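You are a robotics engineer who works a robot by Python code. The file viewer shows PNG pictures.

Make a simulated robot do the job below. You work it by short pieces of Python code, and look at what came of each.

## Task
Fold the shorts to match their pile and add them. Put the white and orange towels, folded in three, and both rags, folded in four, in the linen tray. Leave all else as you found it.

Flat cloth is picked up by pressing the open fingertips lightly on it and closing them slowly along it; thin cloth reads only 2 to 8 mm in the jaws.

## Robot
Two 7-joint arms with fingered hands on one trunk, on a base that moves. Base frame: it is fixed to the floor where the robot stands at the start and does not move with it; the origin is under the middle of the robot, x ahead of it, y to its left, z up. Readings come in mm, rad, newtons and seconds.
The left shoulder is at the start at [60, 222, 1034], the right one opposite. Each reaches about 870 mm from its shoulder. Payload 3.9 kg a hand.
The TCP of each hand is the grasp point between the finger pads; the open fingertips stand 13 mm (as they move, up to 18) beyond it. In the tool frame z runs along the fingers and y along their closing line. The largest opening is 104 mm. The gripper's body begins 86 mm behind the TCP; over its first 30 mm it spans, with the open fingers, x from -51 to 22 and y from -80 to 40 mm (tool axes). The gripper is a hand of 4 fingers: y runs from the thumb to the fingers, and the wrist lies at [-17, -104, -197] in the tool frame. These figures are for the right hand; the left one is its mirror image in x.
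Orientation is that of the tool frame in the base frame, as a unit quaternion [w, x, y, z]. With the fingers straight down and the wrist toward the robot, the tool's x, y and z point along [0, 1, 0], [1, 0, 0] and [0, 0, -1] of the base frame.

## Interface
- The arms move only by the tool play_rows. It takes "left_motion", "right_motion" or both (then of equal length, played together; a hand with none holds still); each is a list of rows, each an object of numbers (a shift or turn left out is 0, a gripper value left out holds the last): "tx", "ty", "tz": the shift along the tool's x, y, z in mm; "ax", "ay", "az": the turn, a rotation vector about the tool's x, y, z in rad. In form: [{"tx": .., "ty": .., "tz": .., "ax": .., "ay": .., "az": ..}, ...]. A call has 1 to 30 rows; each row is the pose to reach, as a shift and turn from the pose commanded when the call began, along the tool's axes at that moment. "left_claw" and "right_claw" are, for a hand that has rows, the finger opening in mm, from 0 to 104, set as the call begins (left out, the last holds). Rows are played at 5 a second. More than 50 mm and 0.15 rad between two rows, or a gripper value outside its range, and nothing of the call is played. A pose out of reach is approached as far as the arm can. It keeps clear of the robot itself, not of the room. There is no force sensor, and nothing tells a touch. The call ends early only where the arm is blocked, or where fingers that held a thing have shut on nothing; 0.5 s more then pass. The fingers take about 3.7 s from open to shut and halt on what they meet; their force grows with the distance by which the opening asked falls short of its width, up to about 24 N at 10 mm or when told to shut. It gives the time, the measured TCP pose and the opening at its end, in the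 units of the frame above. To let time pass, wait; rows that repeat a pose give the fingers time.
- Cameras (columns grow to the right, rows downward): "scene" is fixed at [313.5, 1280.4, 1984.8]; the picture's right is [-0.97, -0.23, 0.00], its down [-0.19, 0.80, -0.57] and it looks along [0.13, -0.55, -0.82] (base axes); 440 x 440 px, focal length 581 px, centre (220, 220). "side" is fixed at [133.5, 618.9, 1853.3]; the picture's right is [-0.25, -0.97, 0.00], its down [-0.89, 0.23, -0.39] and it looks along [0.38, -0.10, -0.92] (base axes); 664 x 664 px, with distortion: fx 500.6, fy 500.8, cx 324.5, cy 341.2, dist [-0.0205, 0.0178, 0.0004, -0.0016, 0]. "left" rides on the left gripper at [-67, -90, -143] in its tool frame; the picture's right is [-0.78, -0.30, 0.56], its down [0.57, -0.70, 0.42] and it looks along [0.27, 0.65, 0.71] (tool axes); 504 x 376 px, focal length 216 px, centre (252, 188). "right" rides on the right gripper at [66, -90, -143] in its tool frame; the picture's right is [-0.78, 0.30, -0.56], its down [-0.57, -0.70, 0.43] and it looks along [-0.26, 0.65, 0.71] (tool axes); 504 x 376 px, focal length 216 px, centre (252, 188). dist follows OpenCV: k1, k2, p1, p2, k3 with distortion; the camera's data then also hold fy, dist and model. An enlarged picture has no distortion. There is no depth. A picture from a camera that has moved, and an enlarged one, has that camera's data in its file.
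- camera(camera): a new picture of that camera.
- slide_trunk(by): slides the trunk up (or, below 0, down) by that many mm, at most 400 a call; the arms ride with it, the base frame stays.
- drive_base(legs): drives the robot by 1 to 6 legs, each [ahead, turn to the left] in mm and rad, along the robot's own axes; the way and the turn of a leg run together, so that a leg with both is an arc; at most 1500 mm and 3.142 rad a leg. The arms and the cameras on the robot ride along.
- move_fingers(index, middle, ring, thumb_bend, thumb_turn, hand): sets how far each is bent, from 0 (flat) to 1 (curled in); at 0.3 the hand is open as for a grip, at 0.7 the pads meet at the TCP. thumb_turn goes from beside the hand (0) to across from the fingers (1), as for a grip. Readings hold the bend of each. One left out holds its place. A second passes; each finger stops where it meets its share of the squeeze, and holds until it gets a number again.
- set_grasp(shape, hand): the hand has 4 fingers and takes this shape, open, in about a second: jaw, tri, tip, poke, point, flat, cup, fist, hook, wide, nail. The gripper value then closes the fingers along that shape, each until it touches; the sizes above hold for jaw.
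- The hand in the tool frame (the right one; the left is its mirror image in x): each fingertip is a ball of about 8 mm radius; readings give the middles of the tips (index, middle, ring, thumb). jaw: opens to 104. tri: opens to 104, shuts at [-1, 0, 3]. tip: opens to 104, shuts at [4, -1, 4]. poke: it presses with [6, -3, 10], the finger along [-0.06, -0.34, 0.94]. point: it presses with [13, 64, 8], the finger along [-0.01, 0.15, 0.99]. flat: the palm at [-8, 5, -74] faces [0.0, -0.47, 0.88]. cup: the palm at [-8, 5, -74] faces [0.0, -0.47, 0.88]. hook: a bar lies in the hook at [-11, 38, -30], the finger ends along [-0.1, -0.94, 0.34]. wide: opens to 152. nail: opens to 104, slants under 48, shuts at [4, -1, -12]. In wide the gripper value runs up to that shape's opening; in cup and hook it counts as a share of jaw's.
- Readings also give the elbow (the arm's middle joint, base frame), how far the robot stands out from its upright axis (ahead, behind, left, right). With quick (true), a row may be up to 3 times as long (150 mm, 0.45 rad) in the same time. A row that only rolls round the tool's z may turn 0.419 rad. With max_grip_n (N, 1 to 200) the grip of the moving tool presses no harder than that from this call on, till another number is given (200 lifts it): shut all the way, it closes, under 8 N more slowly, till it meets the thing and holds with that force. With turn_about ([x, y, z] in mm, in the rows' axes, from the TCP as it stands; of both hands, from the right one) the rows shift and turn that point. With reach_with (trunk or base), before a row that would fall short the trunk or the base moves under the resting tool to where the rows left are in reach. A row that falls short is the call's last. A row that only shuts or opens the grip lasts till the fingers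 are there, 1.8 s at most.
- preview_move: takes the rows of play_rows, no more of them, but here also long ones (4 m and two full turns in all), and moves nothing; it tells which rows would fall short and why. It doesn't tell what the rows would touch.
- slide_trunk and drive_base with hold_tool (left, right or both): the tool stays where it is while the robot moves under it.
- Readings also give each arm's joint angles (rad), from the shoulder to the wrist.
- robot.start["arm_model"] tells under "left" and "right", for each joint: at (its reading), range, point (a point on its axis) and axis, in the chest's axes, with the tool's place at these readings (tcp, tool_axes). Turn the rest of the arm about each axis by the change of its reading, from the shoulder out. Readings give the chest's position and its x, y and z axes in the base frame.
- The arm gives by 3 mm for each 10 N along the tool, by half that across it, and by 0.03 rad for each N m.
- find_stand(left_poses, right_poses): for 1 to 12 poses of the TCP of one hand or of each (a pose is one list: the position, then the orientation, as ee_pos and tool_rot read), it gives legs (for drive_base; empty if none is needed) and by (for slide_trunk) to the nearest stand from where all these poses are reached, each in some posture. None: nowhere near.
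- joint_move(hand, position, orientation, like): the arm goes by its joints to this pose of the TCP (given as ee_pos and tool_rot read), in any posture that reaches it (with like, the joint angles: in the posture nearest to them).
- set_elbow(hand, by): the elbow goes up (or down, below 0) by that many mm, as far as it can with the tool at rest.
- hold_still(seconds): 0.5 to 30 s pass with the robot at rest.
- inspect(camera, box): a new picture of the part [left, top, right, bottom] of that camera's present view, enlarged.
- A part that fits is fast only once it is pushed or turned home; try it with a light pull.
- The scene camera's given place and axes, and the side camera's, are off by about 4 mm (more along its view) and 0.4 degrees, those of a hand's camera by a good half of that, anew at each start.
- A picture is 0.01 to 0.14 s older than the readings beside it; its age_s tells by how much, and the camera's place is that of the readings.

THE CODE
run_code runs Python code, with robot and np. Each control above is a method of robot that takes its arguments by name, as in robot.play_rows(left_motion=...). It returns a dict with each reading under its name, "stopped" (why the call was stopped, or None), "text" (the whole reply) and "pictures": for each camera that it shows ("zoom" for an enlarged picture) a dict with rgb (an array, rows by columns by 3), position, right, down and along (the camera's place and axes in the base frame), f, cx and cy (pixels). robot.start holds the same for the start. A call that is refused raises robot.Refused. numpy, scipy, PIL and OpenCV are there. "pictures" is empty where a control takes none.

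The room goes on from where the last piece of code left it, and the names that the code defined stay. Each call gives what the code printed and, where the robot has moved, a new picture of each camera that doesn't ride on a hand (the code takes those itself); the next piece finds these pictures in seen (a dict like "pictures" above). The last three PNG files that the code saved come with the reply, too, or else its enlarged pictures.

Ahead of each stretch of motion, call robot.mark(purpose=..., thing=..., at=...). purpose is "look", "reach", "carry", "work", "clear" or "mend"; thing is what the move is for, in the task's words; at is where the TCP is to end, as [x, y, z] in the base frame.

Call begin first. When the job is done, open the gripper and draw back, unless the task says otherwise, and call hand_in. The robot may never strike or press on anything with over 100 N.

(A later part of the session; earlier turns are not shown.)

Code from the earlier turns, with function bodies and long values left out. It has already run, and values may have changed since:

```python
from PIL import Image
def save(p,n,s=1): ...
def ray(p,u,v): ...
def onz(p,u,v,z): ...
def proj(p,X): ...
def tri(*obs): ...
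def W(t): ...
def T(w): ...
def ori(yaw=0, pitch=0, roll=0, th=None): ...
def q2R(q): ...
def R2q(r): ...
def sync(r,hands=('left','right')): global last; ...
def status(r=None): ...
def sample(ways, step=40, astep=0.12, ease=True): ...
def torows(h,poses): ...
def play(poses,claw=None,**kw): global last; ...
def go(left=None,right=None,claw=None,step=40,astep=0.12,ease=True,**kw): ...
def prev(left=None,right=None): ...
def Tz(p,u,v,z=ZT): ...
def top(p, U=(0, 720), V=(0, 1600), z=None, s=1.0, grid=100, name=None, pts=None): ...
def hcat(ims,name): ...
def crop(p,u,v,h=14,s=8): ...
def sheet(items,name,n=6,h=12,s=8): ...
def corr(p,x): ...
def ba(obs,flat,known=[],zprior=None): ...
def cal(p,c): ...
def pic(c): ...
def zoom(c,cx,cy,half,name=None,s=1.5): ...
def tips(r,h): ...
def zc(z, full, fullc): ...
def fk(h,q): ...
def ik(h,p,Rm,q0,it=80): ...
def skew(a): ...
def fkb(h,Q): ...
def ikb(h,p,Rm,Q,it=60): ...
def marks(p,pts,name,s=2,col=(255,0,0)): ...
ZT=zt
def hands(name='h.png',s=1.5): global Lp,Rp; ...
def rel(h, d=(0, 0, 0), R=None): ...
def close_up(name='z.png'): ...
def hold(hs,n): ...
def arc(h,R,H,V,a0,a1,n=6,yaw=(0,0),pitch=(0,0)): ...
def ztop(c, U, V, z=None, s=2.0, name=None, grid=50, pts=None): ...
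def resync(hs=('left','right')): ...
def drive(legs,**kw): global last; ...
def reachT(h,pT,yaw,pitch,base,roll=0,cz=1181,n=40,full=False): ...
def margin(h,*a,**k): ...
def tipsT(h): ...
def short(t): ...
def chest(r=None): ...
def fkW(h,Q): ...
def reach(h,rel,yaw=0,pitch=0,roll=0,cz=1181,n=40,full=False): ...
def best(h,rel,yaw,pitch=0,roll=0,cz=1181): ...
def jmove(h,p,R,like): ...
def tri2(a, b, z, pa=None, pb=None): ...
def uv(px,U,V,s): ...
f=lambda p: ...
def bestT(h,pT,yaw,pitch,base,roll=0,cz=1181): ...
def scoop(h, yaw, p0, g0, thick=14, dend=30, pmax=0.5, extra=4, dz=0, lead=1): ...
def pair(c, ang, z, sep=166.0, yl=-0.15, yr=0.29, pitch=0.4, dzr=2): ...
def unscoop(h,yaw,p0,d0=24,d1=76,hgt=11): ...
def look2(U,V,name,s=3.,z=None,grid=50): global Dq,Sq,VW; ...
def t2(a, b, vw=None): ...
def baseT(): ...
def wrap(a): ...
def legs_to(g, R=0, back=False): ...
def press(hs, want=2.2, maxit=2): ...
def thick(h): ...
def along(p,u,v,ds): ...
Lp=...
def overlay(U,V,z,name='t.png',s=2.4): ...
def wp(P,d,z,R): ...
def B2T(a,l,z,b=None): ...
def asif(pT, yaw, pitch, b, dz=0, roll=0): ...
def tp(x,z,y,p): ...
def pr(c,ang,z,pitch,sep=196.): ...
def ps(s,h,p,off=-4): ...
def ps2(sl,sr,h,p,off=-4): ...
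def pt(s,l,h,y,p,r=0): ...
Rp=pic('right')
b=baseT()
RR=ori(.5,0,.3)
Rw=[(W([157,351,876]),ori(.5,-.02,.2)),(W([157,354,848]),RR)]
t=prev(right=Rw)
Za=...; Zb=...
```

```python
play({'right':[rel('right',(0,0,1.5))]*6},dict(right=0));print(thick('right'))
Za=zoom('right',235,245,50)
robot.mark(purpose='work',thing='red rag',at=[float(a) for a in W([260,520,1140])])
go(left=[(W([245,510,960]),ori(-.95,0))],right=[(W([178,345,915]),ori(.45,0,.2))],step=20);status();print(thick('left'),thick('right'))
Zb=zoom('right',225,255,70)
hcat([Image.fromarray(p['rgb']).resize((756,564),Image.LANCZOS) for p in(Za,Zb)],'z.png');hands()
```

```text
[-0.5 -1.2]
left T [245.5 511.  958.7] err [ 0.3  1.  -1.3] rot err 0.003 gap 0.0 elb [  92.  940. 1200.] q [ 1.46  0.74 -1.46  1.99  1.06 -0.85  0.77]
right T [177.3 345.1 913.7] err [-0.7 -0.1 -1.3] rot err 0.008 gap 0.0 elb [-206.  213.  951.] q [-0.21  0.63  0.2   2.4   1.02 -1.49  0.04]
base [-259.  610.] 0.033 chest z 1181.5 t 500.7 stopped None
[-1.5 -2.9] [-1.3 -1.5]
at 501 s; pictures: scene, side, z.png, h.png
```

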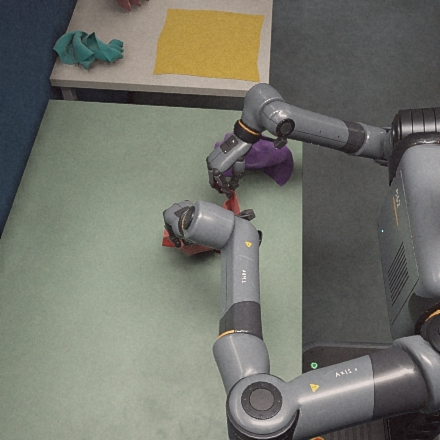

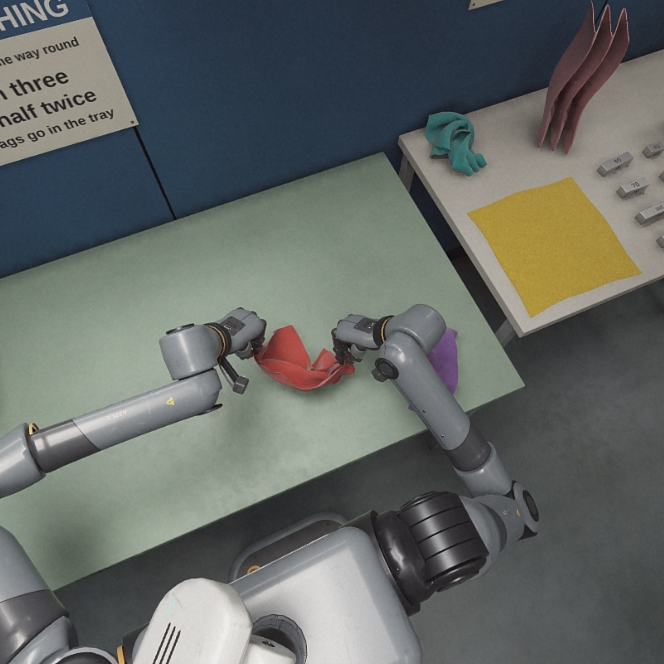

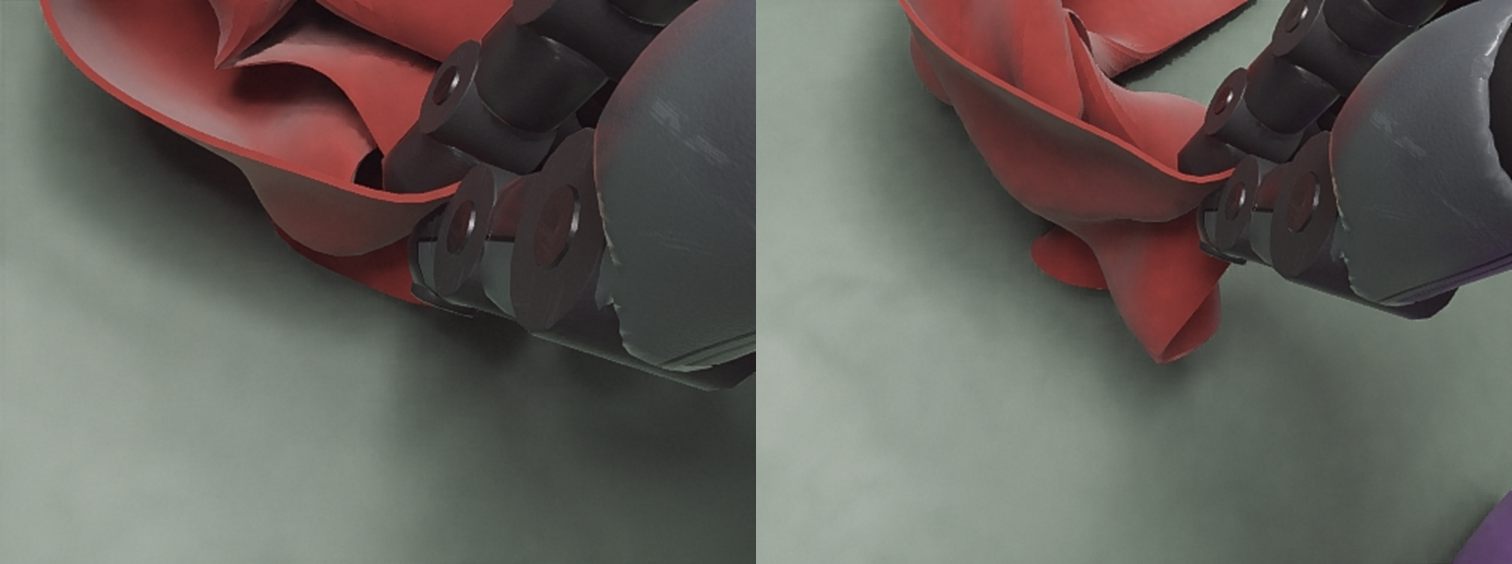

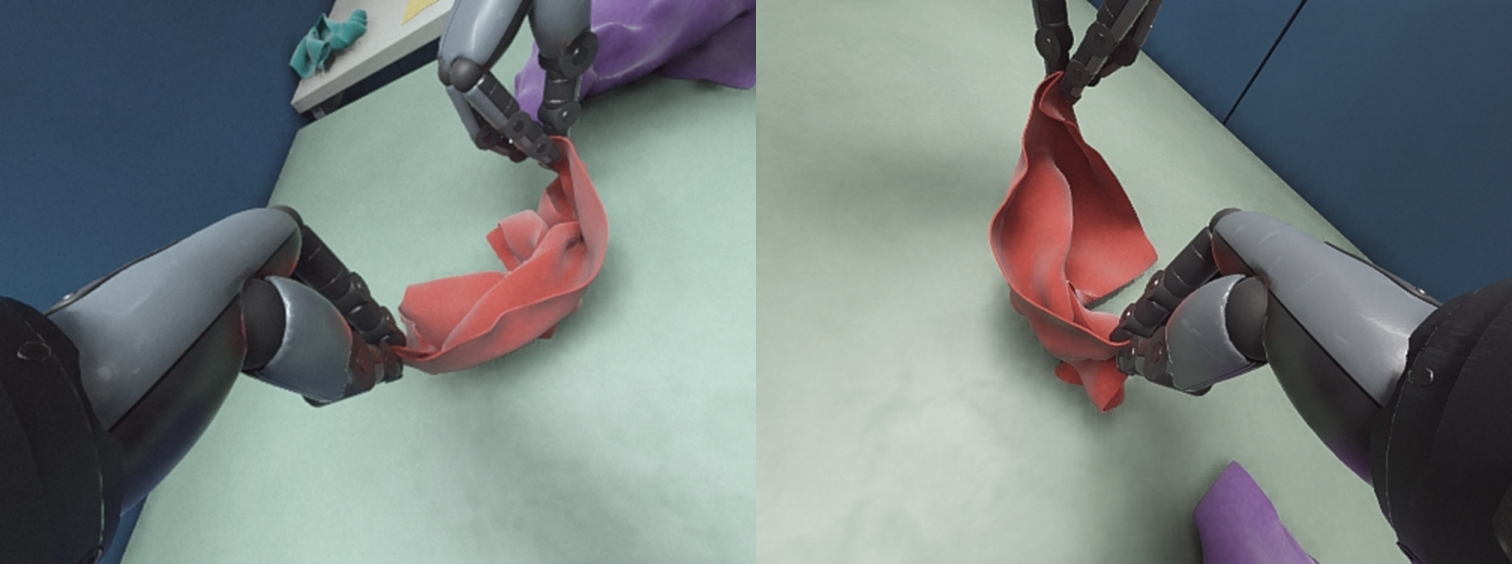

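```python
status()
import inspect as _i
```

```text
left T [245.5 511.  958.7] err [ 0.3  1.  -1.3] rot err 0.003 gap 0.0 elb [  92.  940. 1200.] q [ 1.46  0.74 -1.46  1.99  1.06 -0.85  0.77]
right T [177.3 345.1 913.7] err [-0.7 -0.1 -1.3] rot err 0.008 gap 0.0 elb [-206.  213.  951.] q [-0.21  0.63  0.2   2.4   1.02 -1.49  0.04]
base [-259.  610.] 0.033 chest z 1181.5 t 500.7 stopped None
at 501 s; pictures: none, as the robot has not moved
```

```python
a=pic('side');b=pic('scene')
hcat([Image.fromarray(a['rgb']).resize((996,996),Image.LANCZOS),Image.fromarray(b['rgb']).resize((996,996),Image.LANCZOS)],'a.png')
hands()
look2((0,600),(0,800),'l.png',s=1.3,grid=100)
```

```text
at 501 s; pictures: a.png, h.png
```

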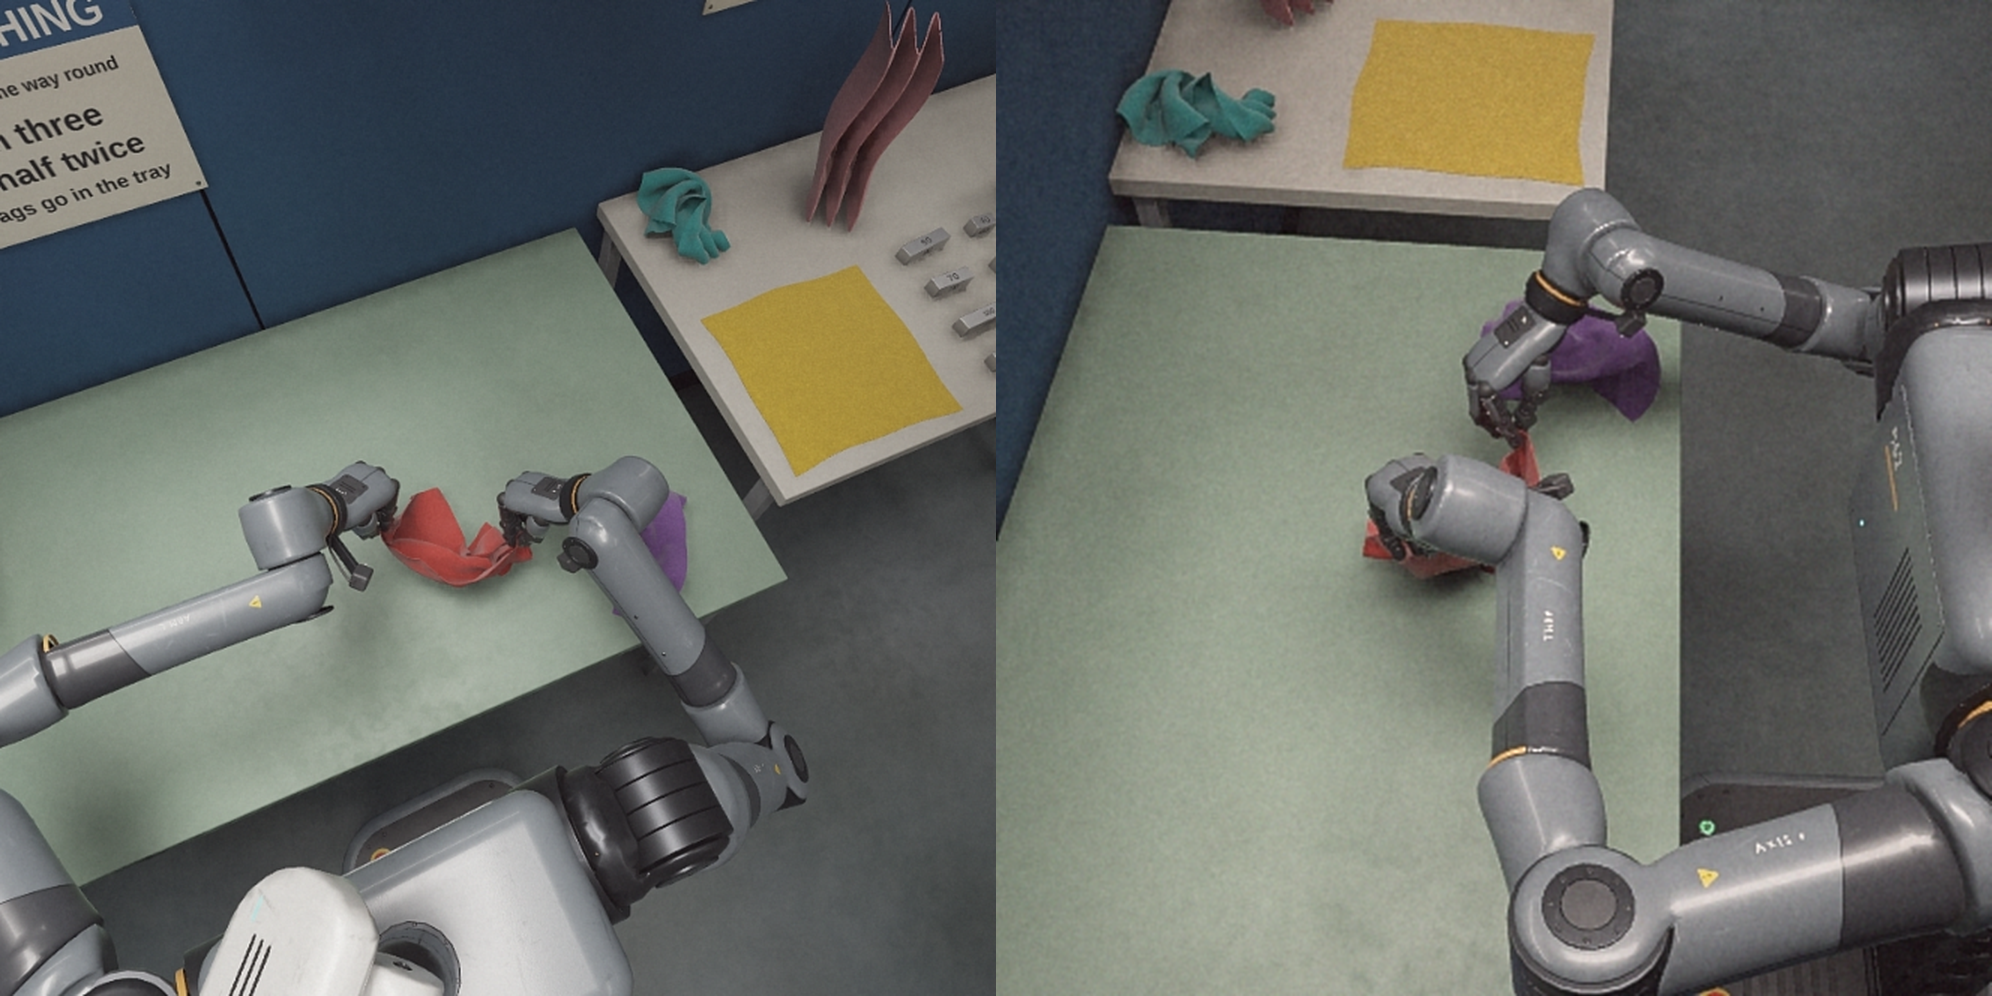

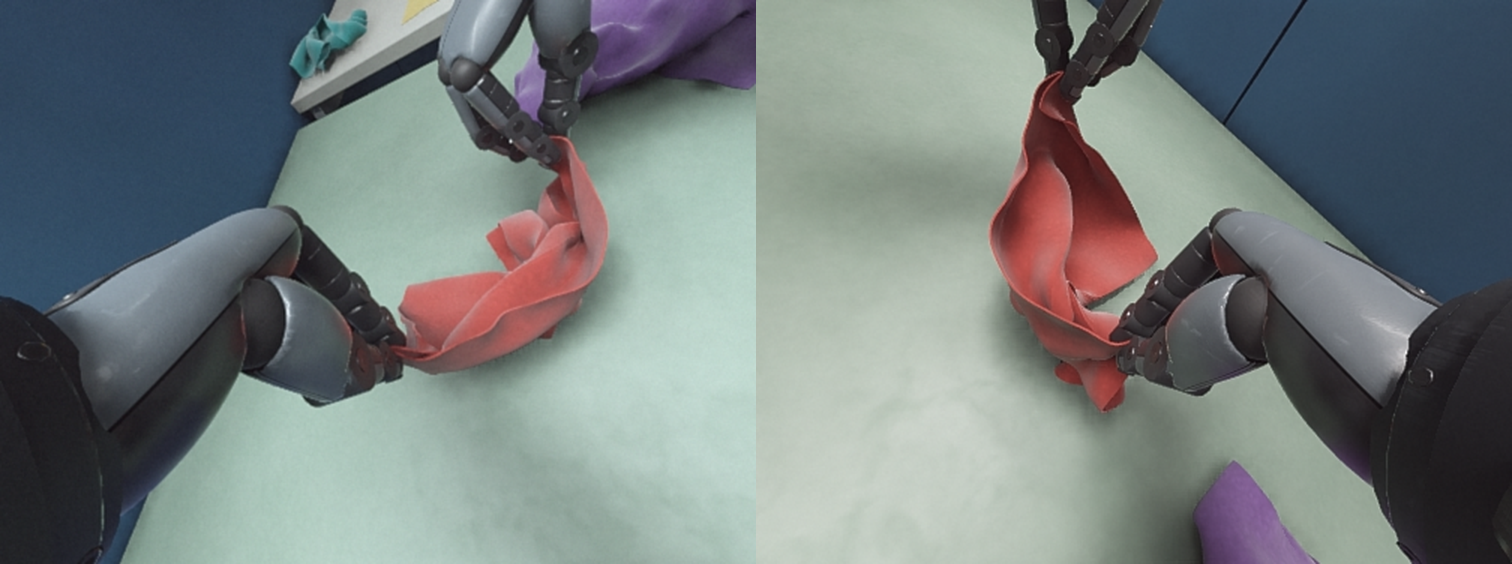

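```python
L1,R1=pair((255,480),-.2,1040,195,-.4,.45,0.05,-15)
L2,R2=pair((300,580),0,1135,205,-.25,.15,0.15,2)
S=sample(dict(left=[L1,L2],right=[R1,R2]),35,.1,True)
print(len(S['left']));print(short(prev(S['left'],S['right'])))
print([round(np.linalg.norm(a[0]-b[0])) for a,b in zip(S['left'],S['right'])])
```

```text
10
every row is in reach
[185, 187, 190, 194, 196, 198, 200, 202, 204, 205]
at 501 s; pictures: scene, side
```

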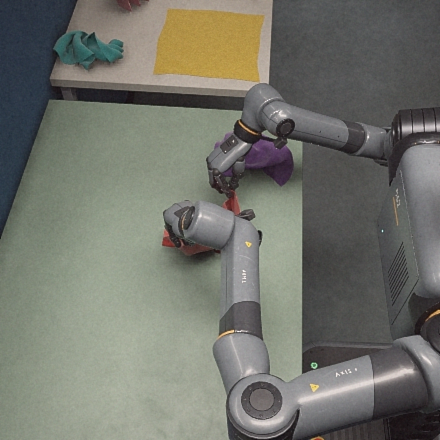

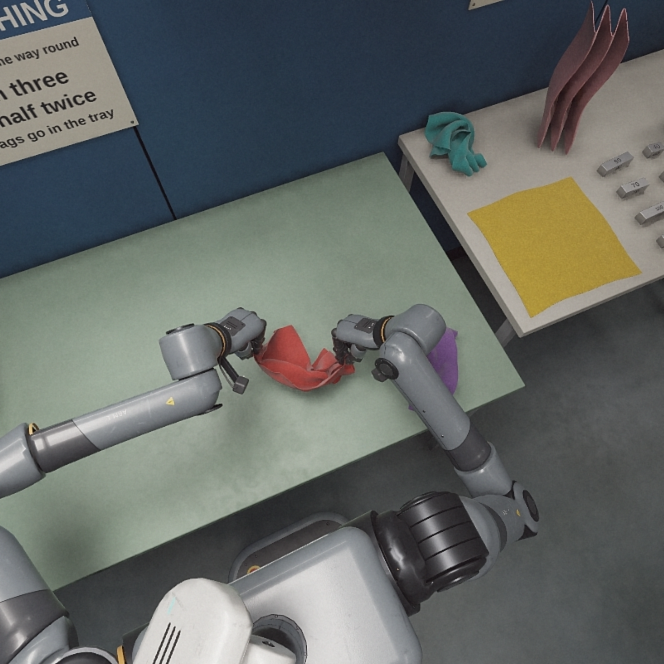

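```python
robot.mark(purpose='work',thing='red rag',at=list(map(float,L2[0])))
play(S);status()
a=pic('side');b=pic('scene')
hands()
hcat([Image.fromarray(zoom('side',260,360,110)['rgb']).resize((800,800)),Image.fromarray(zoom('scene',180,240,90)['rgb']).resize((800,800))],'a.png')
```

```text
left T [ 300.6  684.7 1133.5] err [ 0.3  2.2 -1.5] rot err 0.006 gap 0.0 elb [   7. 1042. 1277.] q [ 1.58  1.25 -1.26  2.23  1.12 -1.16  1.21]
right T [ 300.5  477.9 1135.1] err [ 0.5  0.5 -1.9] rot err 0.006 gap 0.0 elb [  42.  226. 1068.] q [ 0.78  0.8  -0.33  2.26  0.74 -1.8   0.82]
base [-259.  610.] 0.033 chest z 1181.1 t 503.4 stopped None
at 506 s; pictures: scene, side, h.png, a.png
```

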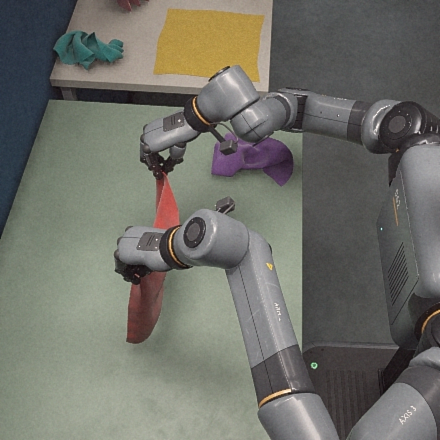

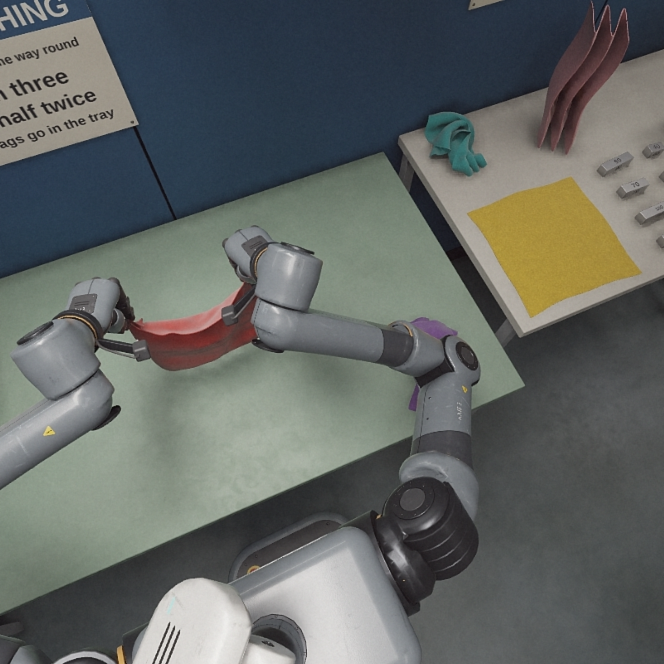

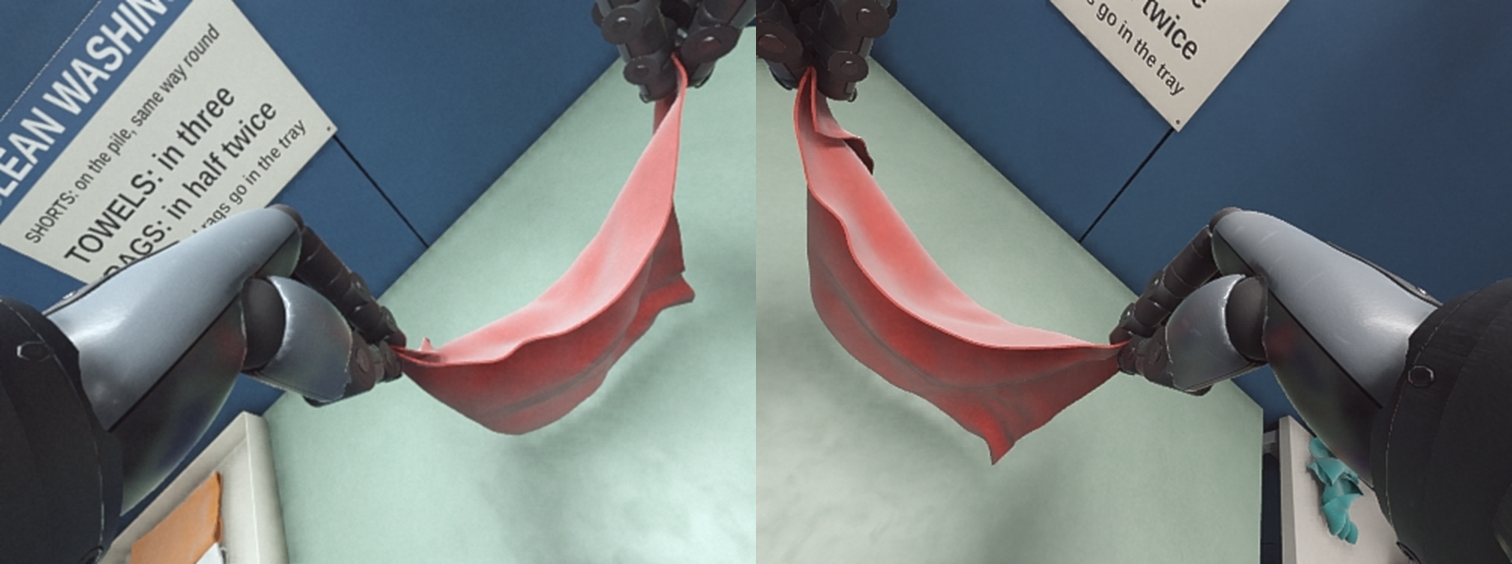

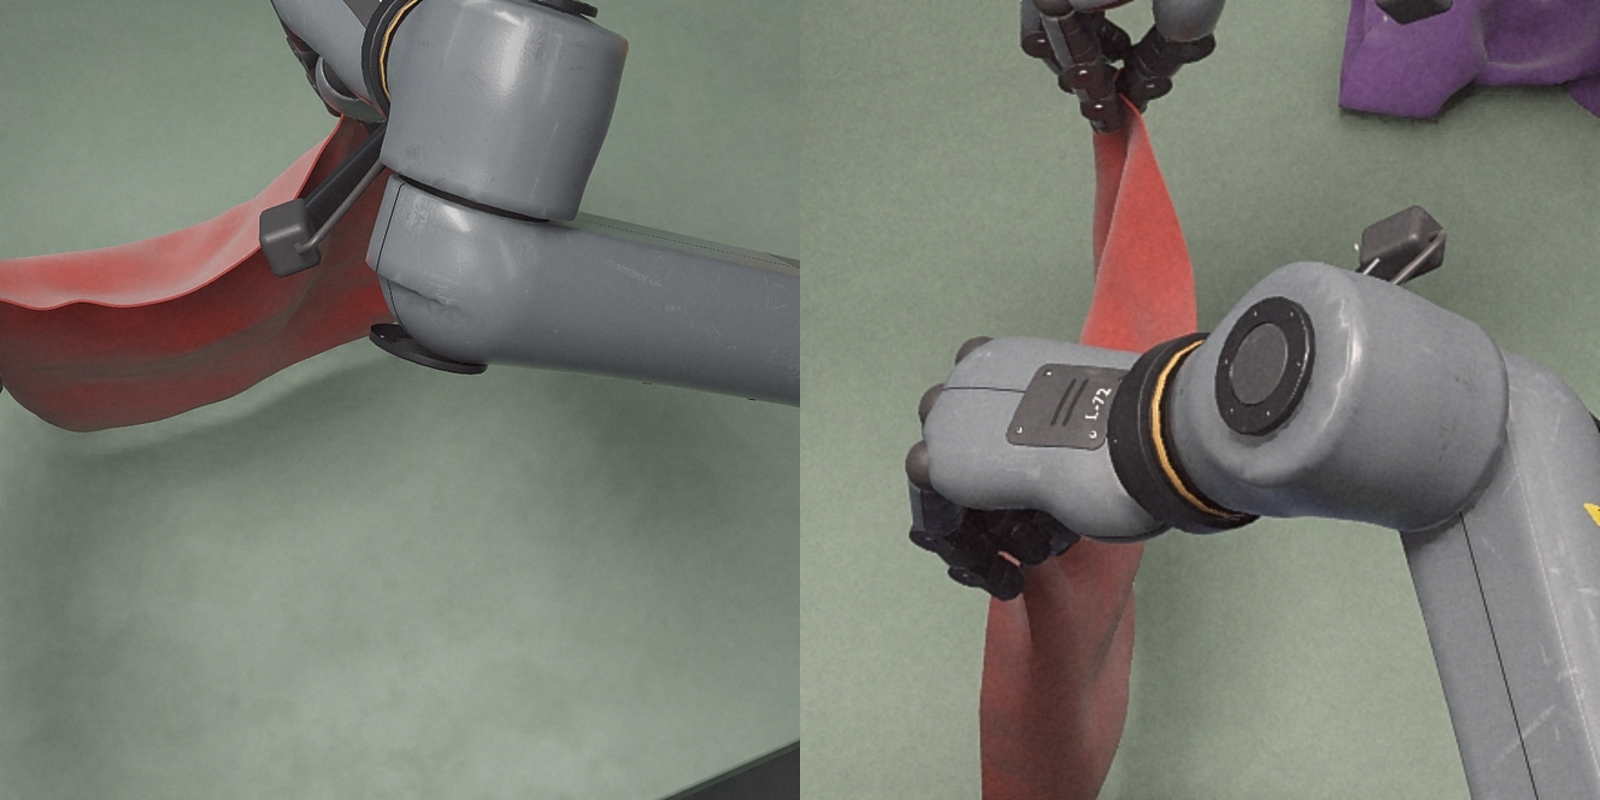

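```python
def rayh(p,u,v):
    d=np.array(p['right'])*(u-p['cx'])/p['f']+np.array(p['down'])*(v-p['cy'])/p['f']+np.array(p['along'])
    return np.array(p['position'],float),d/np.linalg.norm(d)
def meet(r1,r2):
    (o1,d1),(o2,d2)=r1,r2
    t=np.linalg.lstsq(np.c_[d1,-d2],o2-o1,rcond=None)[0]
    a,b=o1+d1*t[0],o2+d2*t[1];return (a+b)/2,np.linalg.norm(a-b)
def hh(a,b,s=1.5):
    p,e=meet(rayh(Lp,a[0]/s,a[1]/s),rayh(Rp,(b[0]-504*s)/s,b[1]/s));return np.round(T(p),0),round(e,1)
def curve(A,B,s=1.5):
    A=np.array(A,float);B=np.array(B,float)
    Bd=np.concatenate([np.linspace(B[i],B[i+1],30) for i in range(len(B)-1)])
    out=[]
    for a in A:
        c=[hh(a,b,s) for b in Bd];k=int(np.argmin([x[1] for x in c]));out.append(c[k]);print(a,Bd[k].round(),c[k])
    return np.array([o[0] for o in out])
print('BR',hh((693,297),(995,463)))
print('kink',hh((510,354),(845,228)))
for q in [(995,463)]: pass
sc_=seen['scene']
print('BL',[ (np.round(T(m[0])),round(m[1],1)) for m in [meet(rayh(sc_,128,342),rayh(Rp,(825-756)/1.5,325/1.5)),meet(rayh(sc_,128,342),rayh(Rp,(810-756)/1.5,295/1.5))]])
A=[(400,352),(440,366),(480,362),(510,354),(530,344),(560,330),(600,305),(640,258),(670,200),(680,130),(686,80),(676,55)]
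B=[(808,70),(796,100),(806,180),(820,205),(845,228),(850,250),(880,280),(930,320),(1000,348),(1060,348),(1120,345)]
C=curve(A,B)
```

```text
BR (array([294., 464., 884.]), np.float64(6.5))
kink (array([ 276.,  635., 1086.]), np.float64(2.3))
BL [(array([344., 692., 831.]), np.float64(51.4)), (array([339., 709., 874.]), np.float64(43.5))]
[400. 352.] [801.  87.] (array([ 289.,  675., 1135.]), np.float64(0.1))
[440. 366.] [1056.  348.] (array([-155.,  583., 1746.]), np.float64(0.3))
[480. 362.] [808. 184.] (array([ 271.,  650., 1106.]), np.float64(0.0))
[510. 354.] [847. 235.] (array([ 277.,  635., 1080.]), np.float64(0.1))
[530. 344.] [849. 246.] (array([ 269.,  624., 1088.]), np.float64(0.0))
[560. 330.] [896. 292.] (array([ 279.,  602., 1059.]), np.float64(1.6))
[600. 305.] [880. 280.] (array([ 253.,  592., 1108.]), np.float64(5.3))
[640. 258.] [879. 279.] (array([ 239.,  581., 1138.]), np.float64(2.2))
[670. 200.] [847. 236.] (array([ 227.,  581., 1173.]), np.float64(0.0))
[680. 130.] [802. 144.] (array([ 221.,  585., 1202.]), np.float64(0.1))
[686.  80.] [797.  98.] (array([ 220.,  585., 1213.]), np.float64(0.0))
[676.  55.] [807.  73.] (array([ 222.,  585., 1217.]), np.float64(0.0))
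at 506 s; pictures: none, as the robot has not moved
```

```python
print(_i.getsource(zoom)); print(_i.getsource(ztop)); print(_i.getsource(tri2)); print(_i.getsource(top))
Zs=zoom('side',200,330,90)
save(Image.fromarray(Zs['rgb']).resize((996,996),Image.LANCZOS),'a.png'); print(Zs['rgb'].shape)
```

```text
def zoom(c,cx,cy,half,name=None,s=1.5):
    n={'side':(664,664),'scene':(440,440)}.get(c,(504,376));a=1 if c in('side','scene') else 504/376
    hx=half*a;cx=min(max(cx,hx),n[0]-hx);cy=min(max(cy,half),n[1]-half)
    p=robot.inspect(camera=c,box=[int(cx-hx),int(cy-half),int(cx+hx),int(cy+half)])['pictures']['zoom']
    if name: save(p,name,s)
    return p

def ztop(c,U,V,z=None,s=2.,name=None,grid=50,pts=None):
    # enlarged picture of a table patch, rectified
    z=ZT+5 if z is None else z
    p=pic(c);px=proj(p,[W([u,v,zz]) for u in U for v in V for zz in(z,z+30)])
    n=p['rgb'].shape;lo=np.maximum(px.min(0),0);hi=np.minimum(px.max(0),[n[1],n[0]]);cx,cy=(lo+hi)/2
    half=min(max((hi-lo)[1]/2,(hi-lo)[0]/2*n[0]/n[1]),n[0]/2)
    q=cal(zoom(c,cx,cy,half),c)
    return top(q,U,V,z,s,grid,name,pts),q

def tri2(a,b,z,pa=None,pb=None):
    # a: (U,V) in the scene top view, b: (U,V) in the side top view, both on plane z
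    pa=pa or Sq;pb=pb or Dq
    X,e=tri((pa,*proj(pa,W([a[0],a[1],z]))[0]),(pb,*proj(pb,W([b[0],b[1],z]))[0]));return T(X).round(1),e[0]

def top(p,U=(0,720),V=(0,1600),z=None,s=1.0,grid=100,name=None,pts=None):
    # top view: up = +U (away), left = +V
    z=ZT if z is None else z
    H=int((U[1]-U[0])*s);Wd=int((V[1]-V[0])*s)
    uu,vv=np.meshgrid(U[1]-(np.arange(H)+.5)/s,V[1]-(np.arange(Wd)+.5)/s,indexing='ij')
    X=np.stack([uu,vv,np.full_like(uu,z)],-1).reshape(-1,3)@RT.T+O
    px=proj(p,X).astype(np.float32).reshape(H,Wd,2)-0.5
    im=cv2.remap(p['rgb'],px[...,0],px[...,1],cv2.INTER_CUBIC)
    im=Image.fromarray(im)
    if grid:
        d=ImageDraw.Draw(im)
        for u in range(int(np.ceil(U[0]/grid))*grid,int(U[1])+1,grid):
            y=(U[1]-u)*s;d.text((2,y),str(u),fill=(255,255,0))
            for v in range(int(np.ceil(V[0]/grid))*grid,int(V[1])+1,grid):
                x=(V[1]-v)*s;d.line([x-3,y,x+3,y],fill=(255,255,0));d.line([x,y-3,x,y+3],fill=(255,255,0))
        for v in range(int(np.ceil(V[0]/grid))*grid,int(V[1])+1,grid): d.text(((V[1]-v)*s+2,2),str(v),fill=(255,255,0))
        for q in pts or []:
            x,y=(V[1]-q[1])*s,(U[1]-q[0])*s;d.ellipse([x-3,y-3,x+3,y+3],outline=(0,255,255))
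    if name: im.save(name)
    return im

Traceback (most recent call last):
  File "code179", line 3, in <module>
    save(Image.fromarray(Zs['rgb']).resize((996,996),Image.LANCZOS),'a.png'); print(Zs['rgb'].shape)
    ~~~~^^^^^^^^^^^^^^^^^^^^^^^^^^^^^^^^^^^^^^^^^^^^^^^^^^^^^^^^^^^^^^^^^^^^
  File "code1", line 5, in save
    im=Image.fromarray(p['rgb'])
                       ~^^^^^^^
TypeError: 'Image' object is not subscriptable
at 508 s; pictures: 884_zoom.png
```

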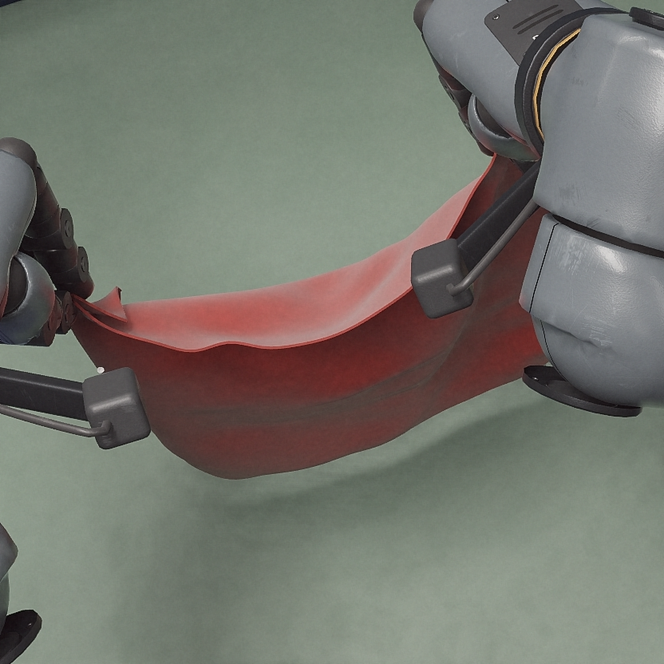

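```python
Zc=cal(Zs,'side')
def curve2(pa,A,pb,B):
    B=np.array(B,float);Bd=np.concatenate([np.linspace(B[i],B[i+1],40) for i in range(len(B)-1)]);out=[]
    for a in A:
        c=[meet(rayh(pa,*a),rayh(pb,*b)) for b in Bd];k=int(np.argmin([x[1] for x in c]));out.append(T(c[k][0]));print(np.round(a),Bd[k].round(),T(c[k][0]).round(),round(c[k][1],1))
    return np.array(out)
Bs=[(75,297),(100,325),(130,340),(180,351),(205,349),(225,343),(275,348),(330,338),(370,316),(410,290),(455,230),(475,185),(497,152)]
C=curve2(Lp,np.array(A)/1.5,Zc,Bs)
print(np.linalg.norm(np.diff(C,axis=0),axis=1).sum(),np.linalg.norm(C[0]-C[-1]))
print(tipsT('left').round(),tipsT('right').round())
```

```text
[267. 235.] [ 78. 301.] [ 302.  678. 1120.] 0.1
[293. 244.] [122. 336.] [ 282.  667. 1112.] 0.0
[320. 241.] [170. 349.] [ 272.  650. 1105.] 0.2
[340. 236.] [229. 343.] [ 295.  632. 1047.] 0.0
[353. 229.] [247. 345.] [ 278.  622. 1072.] 0.0
[373. 220.] [351. 327.] [324. 581. 965.] 0.0
[400. 203.] [303. 343.] [ 249.  594. 1110.] 0.0
[427. 172.] [256. 346.] [ 216.  605. 1183.] 0.0
[447. 133.] [230. 344.] [ 205.  610. 1213.] 0.1
[453.  87.] [187. 350.] [ 196.  622. 1238.] 0.0
[457.  53.] [482. 174.] [ 281.  494. 1139.] 0.0
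[451.  37.] [172. 349.] [ 193.  626. 1247.] 0.1
946.8059182306738 174.63329656652934
[[ 302.  677. 1130.]
 [ 301.  695. 1131.]
 [ 308.  712. 1133.]
 [ 294.  687. 1130.]] [[ 303.  485. 1131.]
 [ 306.  468. 1131.]
 [ 304.  449. 1135.]
 [ 297.  475. 1132.]]
at 508 s; pictures: none, as the robot has not moved
```

```python
L2,R2=pair((250,600),0,1112,232,-.08,.05,0.1,2)
S=sample(dict(left=[L2],right=[R2]),20,.06,True)
t=short(prev(S['left'],S['right']));print(len(S['left']),t)
if t.startswith('every'):
    robot.mark(purpose='work',thing='red rag',at=list(map(float,L2[0])))
    play(S);status();hands()
    Zs=zoom('side',220,380,100);Zb=zoom('scene',190,250,100)
    hcat([Image.fromarray(Zs['rgb']).resize((800,800)),Image.fromarray(Zb['rgb']).resize((800,800))],'a.png')
```

```text
5 every row is in reach
left T [ 250.5  717.5 1109.7] err [ 0.3  1.6 -2.3] rot err 0.005 gap 0.0 elb [ -22. 1063. 1279.] q [ 1.56  1.37 -1.26  2.43  1.11 -1.29  1.41]
right T [ 250.3  484.1 1112.9] err [ 0.3  0.1 -1.1] rot err 0.009 gap 0.0 elb [  24.  191. 1098.] q [ 0.78  0.98 -0.44  2.43  0.84 -1.83  1.11]
base [-259.  610.] 0.033 chest z 1181.6 t 509.2 stopped None
at 511 s; pictures: scene, side, h.png, a.png
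```

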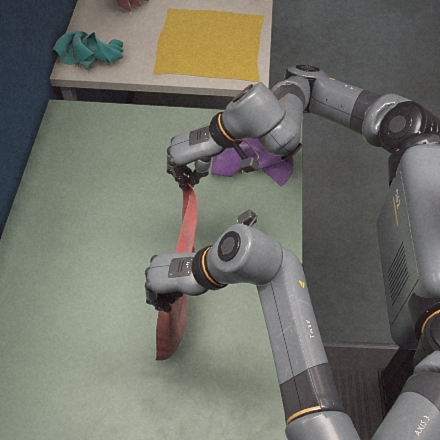

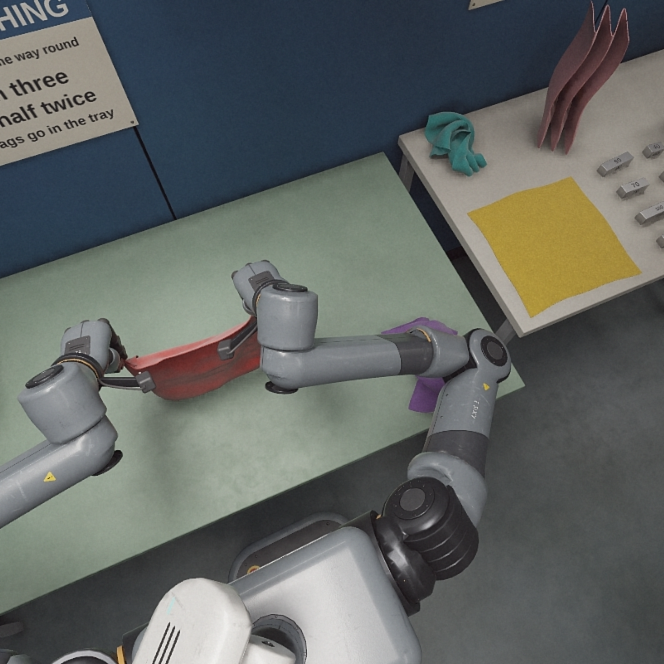

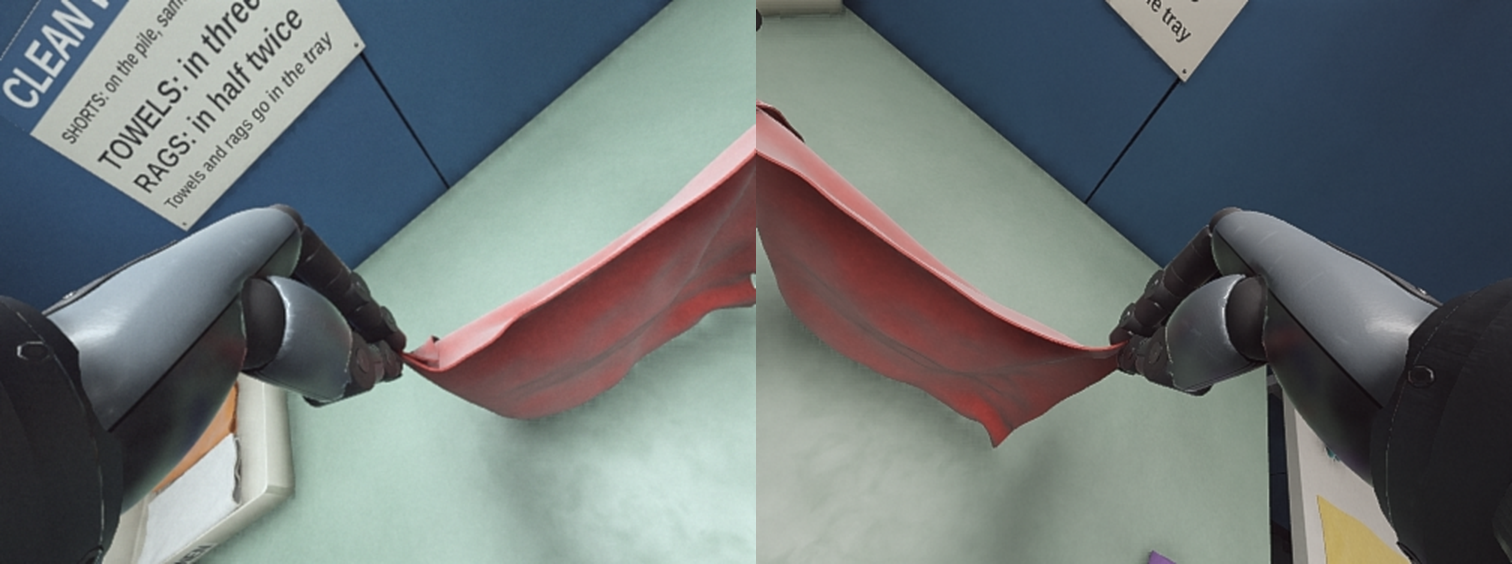

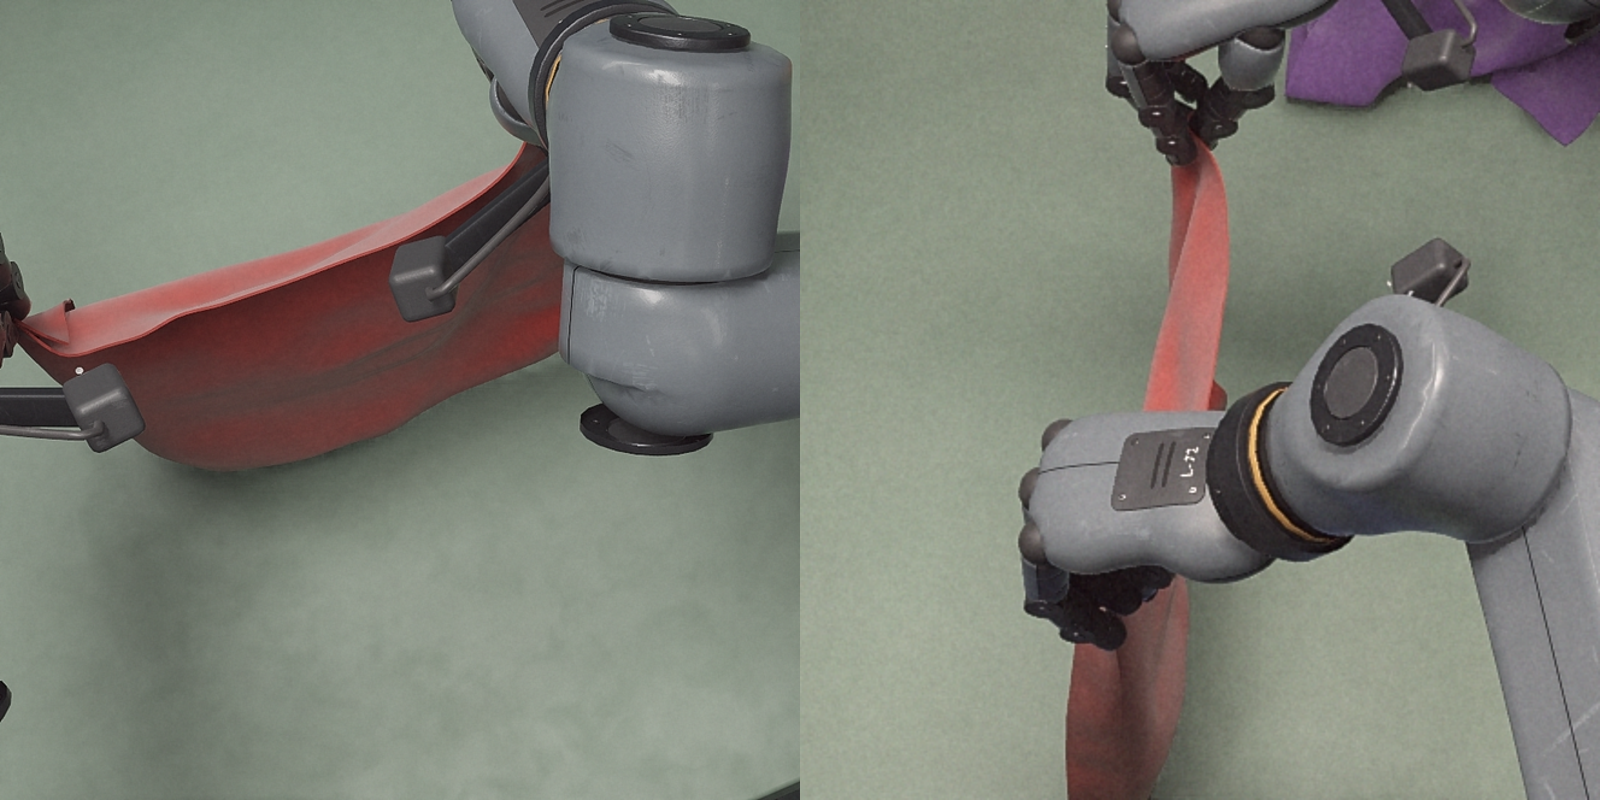

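```python
Zb=zoom('scene',170,320,50,'a.png',2)
close_up()
Zb=cal(Zb,'scene')
for z in (850,865,880): print(z,Tz(cal(pic('scene'),'scene'),157,358,z))
```

```text
850 [289. 743. 850.]
865 [287. 749. 865.]
880 [285. 755. 880.]
at 512 s; pictures: a.png, z.png
```

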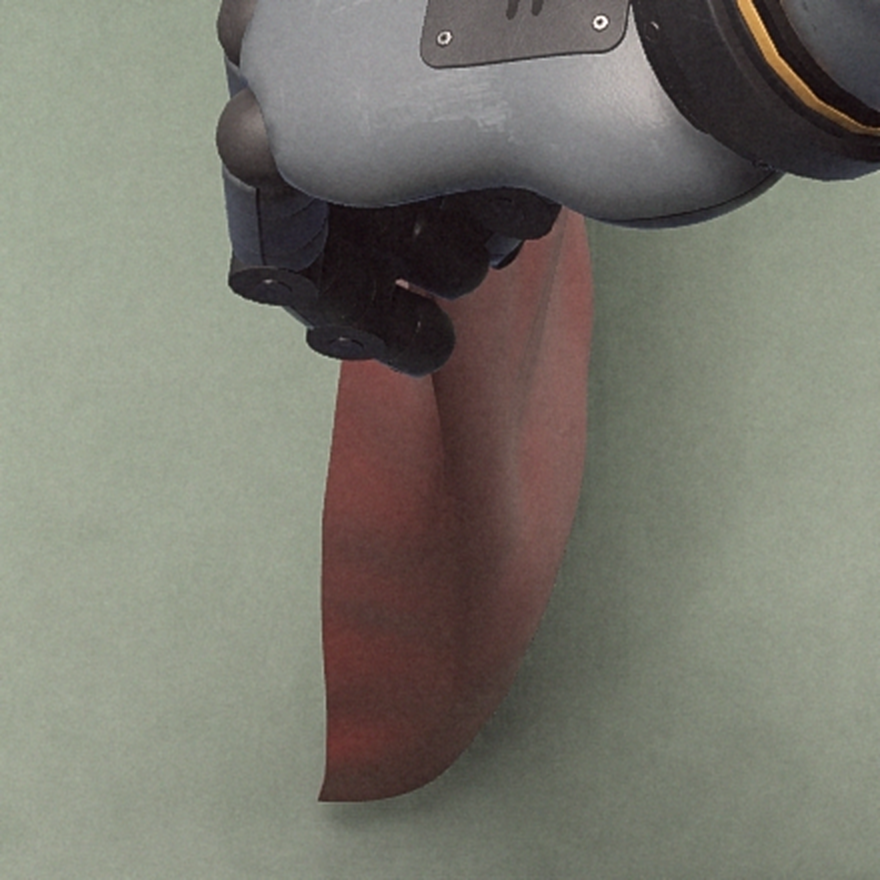

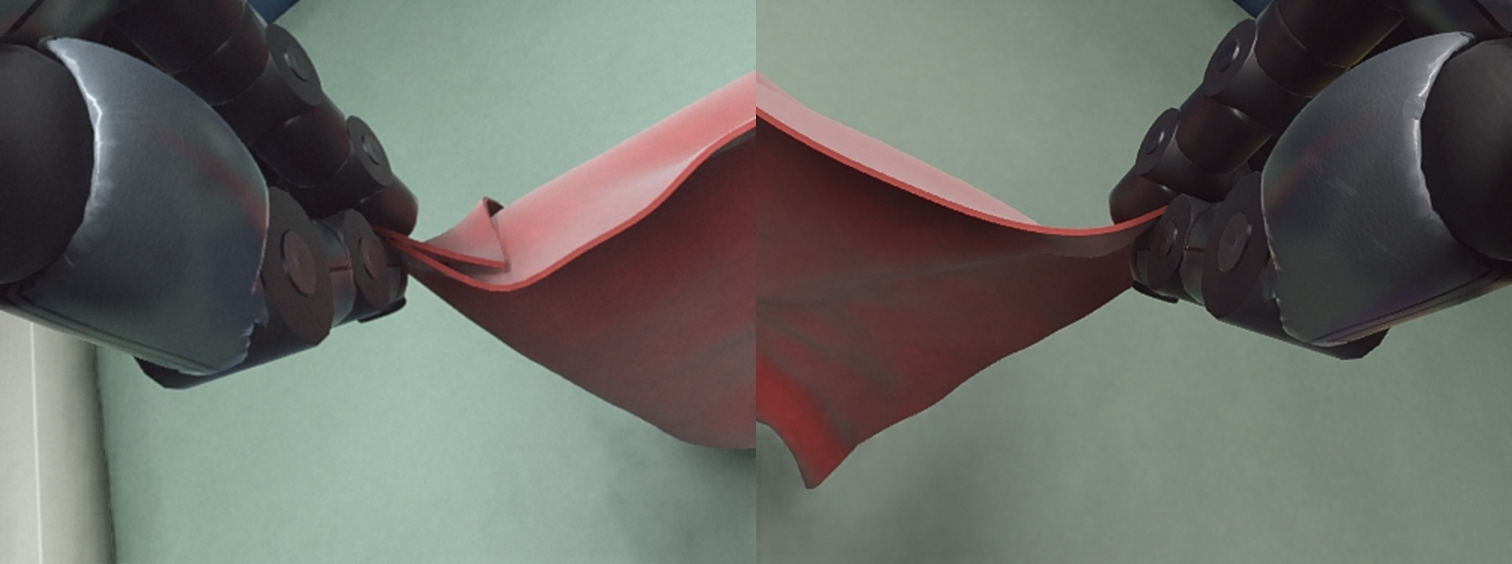

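```python
def rg(c,z,pitch,sep=236.,ang=0,yl=-.05,yr=.05): return pair(c,ang,z,sep,yl,yr,pitch,0)
ws=[rg((272,592),1090,.08),rg((340,550),1064,.03),rg((425,530),1015,0)]
S=sample(dict(left=[w[0] for w in ws],right=[w[1] for w in ws]),24,.06,True)
t=short(prev(S['left'],S['right']));print(len(S['left']),t)
if t.startswith('every'):
    robot.mark(purpose='work',thing='red rag',at=list(map(float,ws[-1][0][0])))
    play(S);status();hands()
    overlay((150,480),(330,760),ZT+3,'t.png',2.0)
```

```text
11 every row is in reach
left T [ 425.7  648.8 1013.2] err [ 0.6  0.9 -1.8] rot err 0.006 gap 0.0 elb [  92.  938. 1220.] q [ 1.52  0.76 -1.42  1.59  1.04 -1.14  1.22]
right T [ 425.5  412.9 1012.6] err [ 0.3  1.  -2.4] rot err 0.006 gap 0.0 elb [  43.  217. 1086.] q [ 0.83  0.88 -0.58  1.73  0.78 -1.42  0.72]
base [-259.  610.] 0.033 chest z 1180.6 t 515.1 stopped None
at 515 s; pictures: scene, side, h.png, t.png
```

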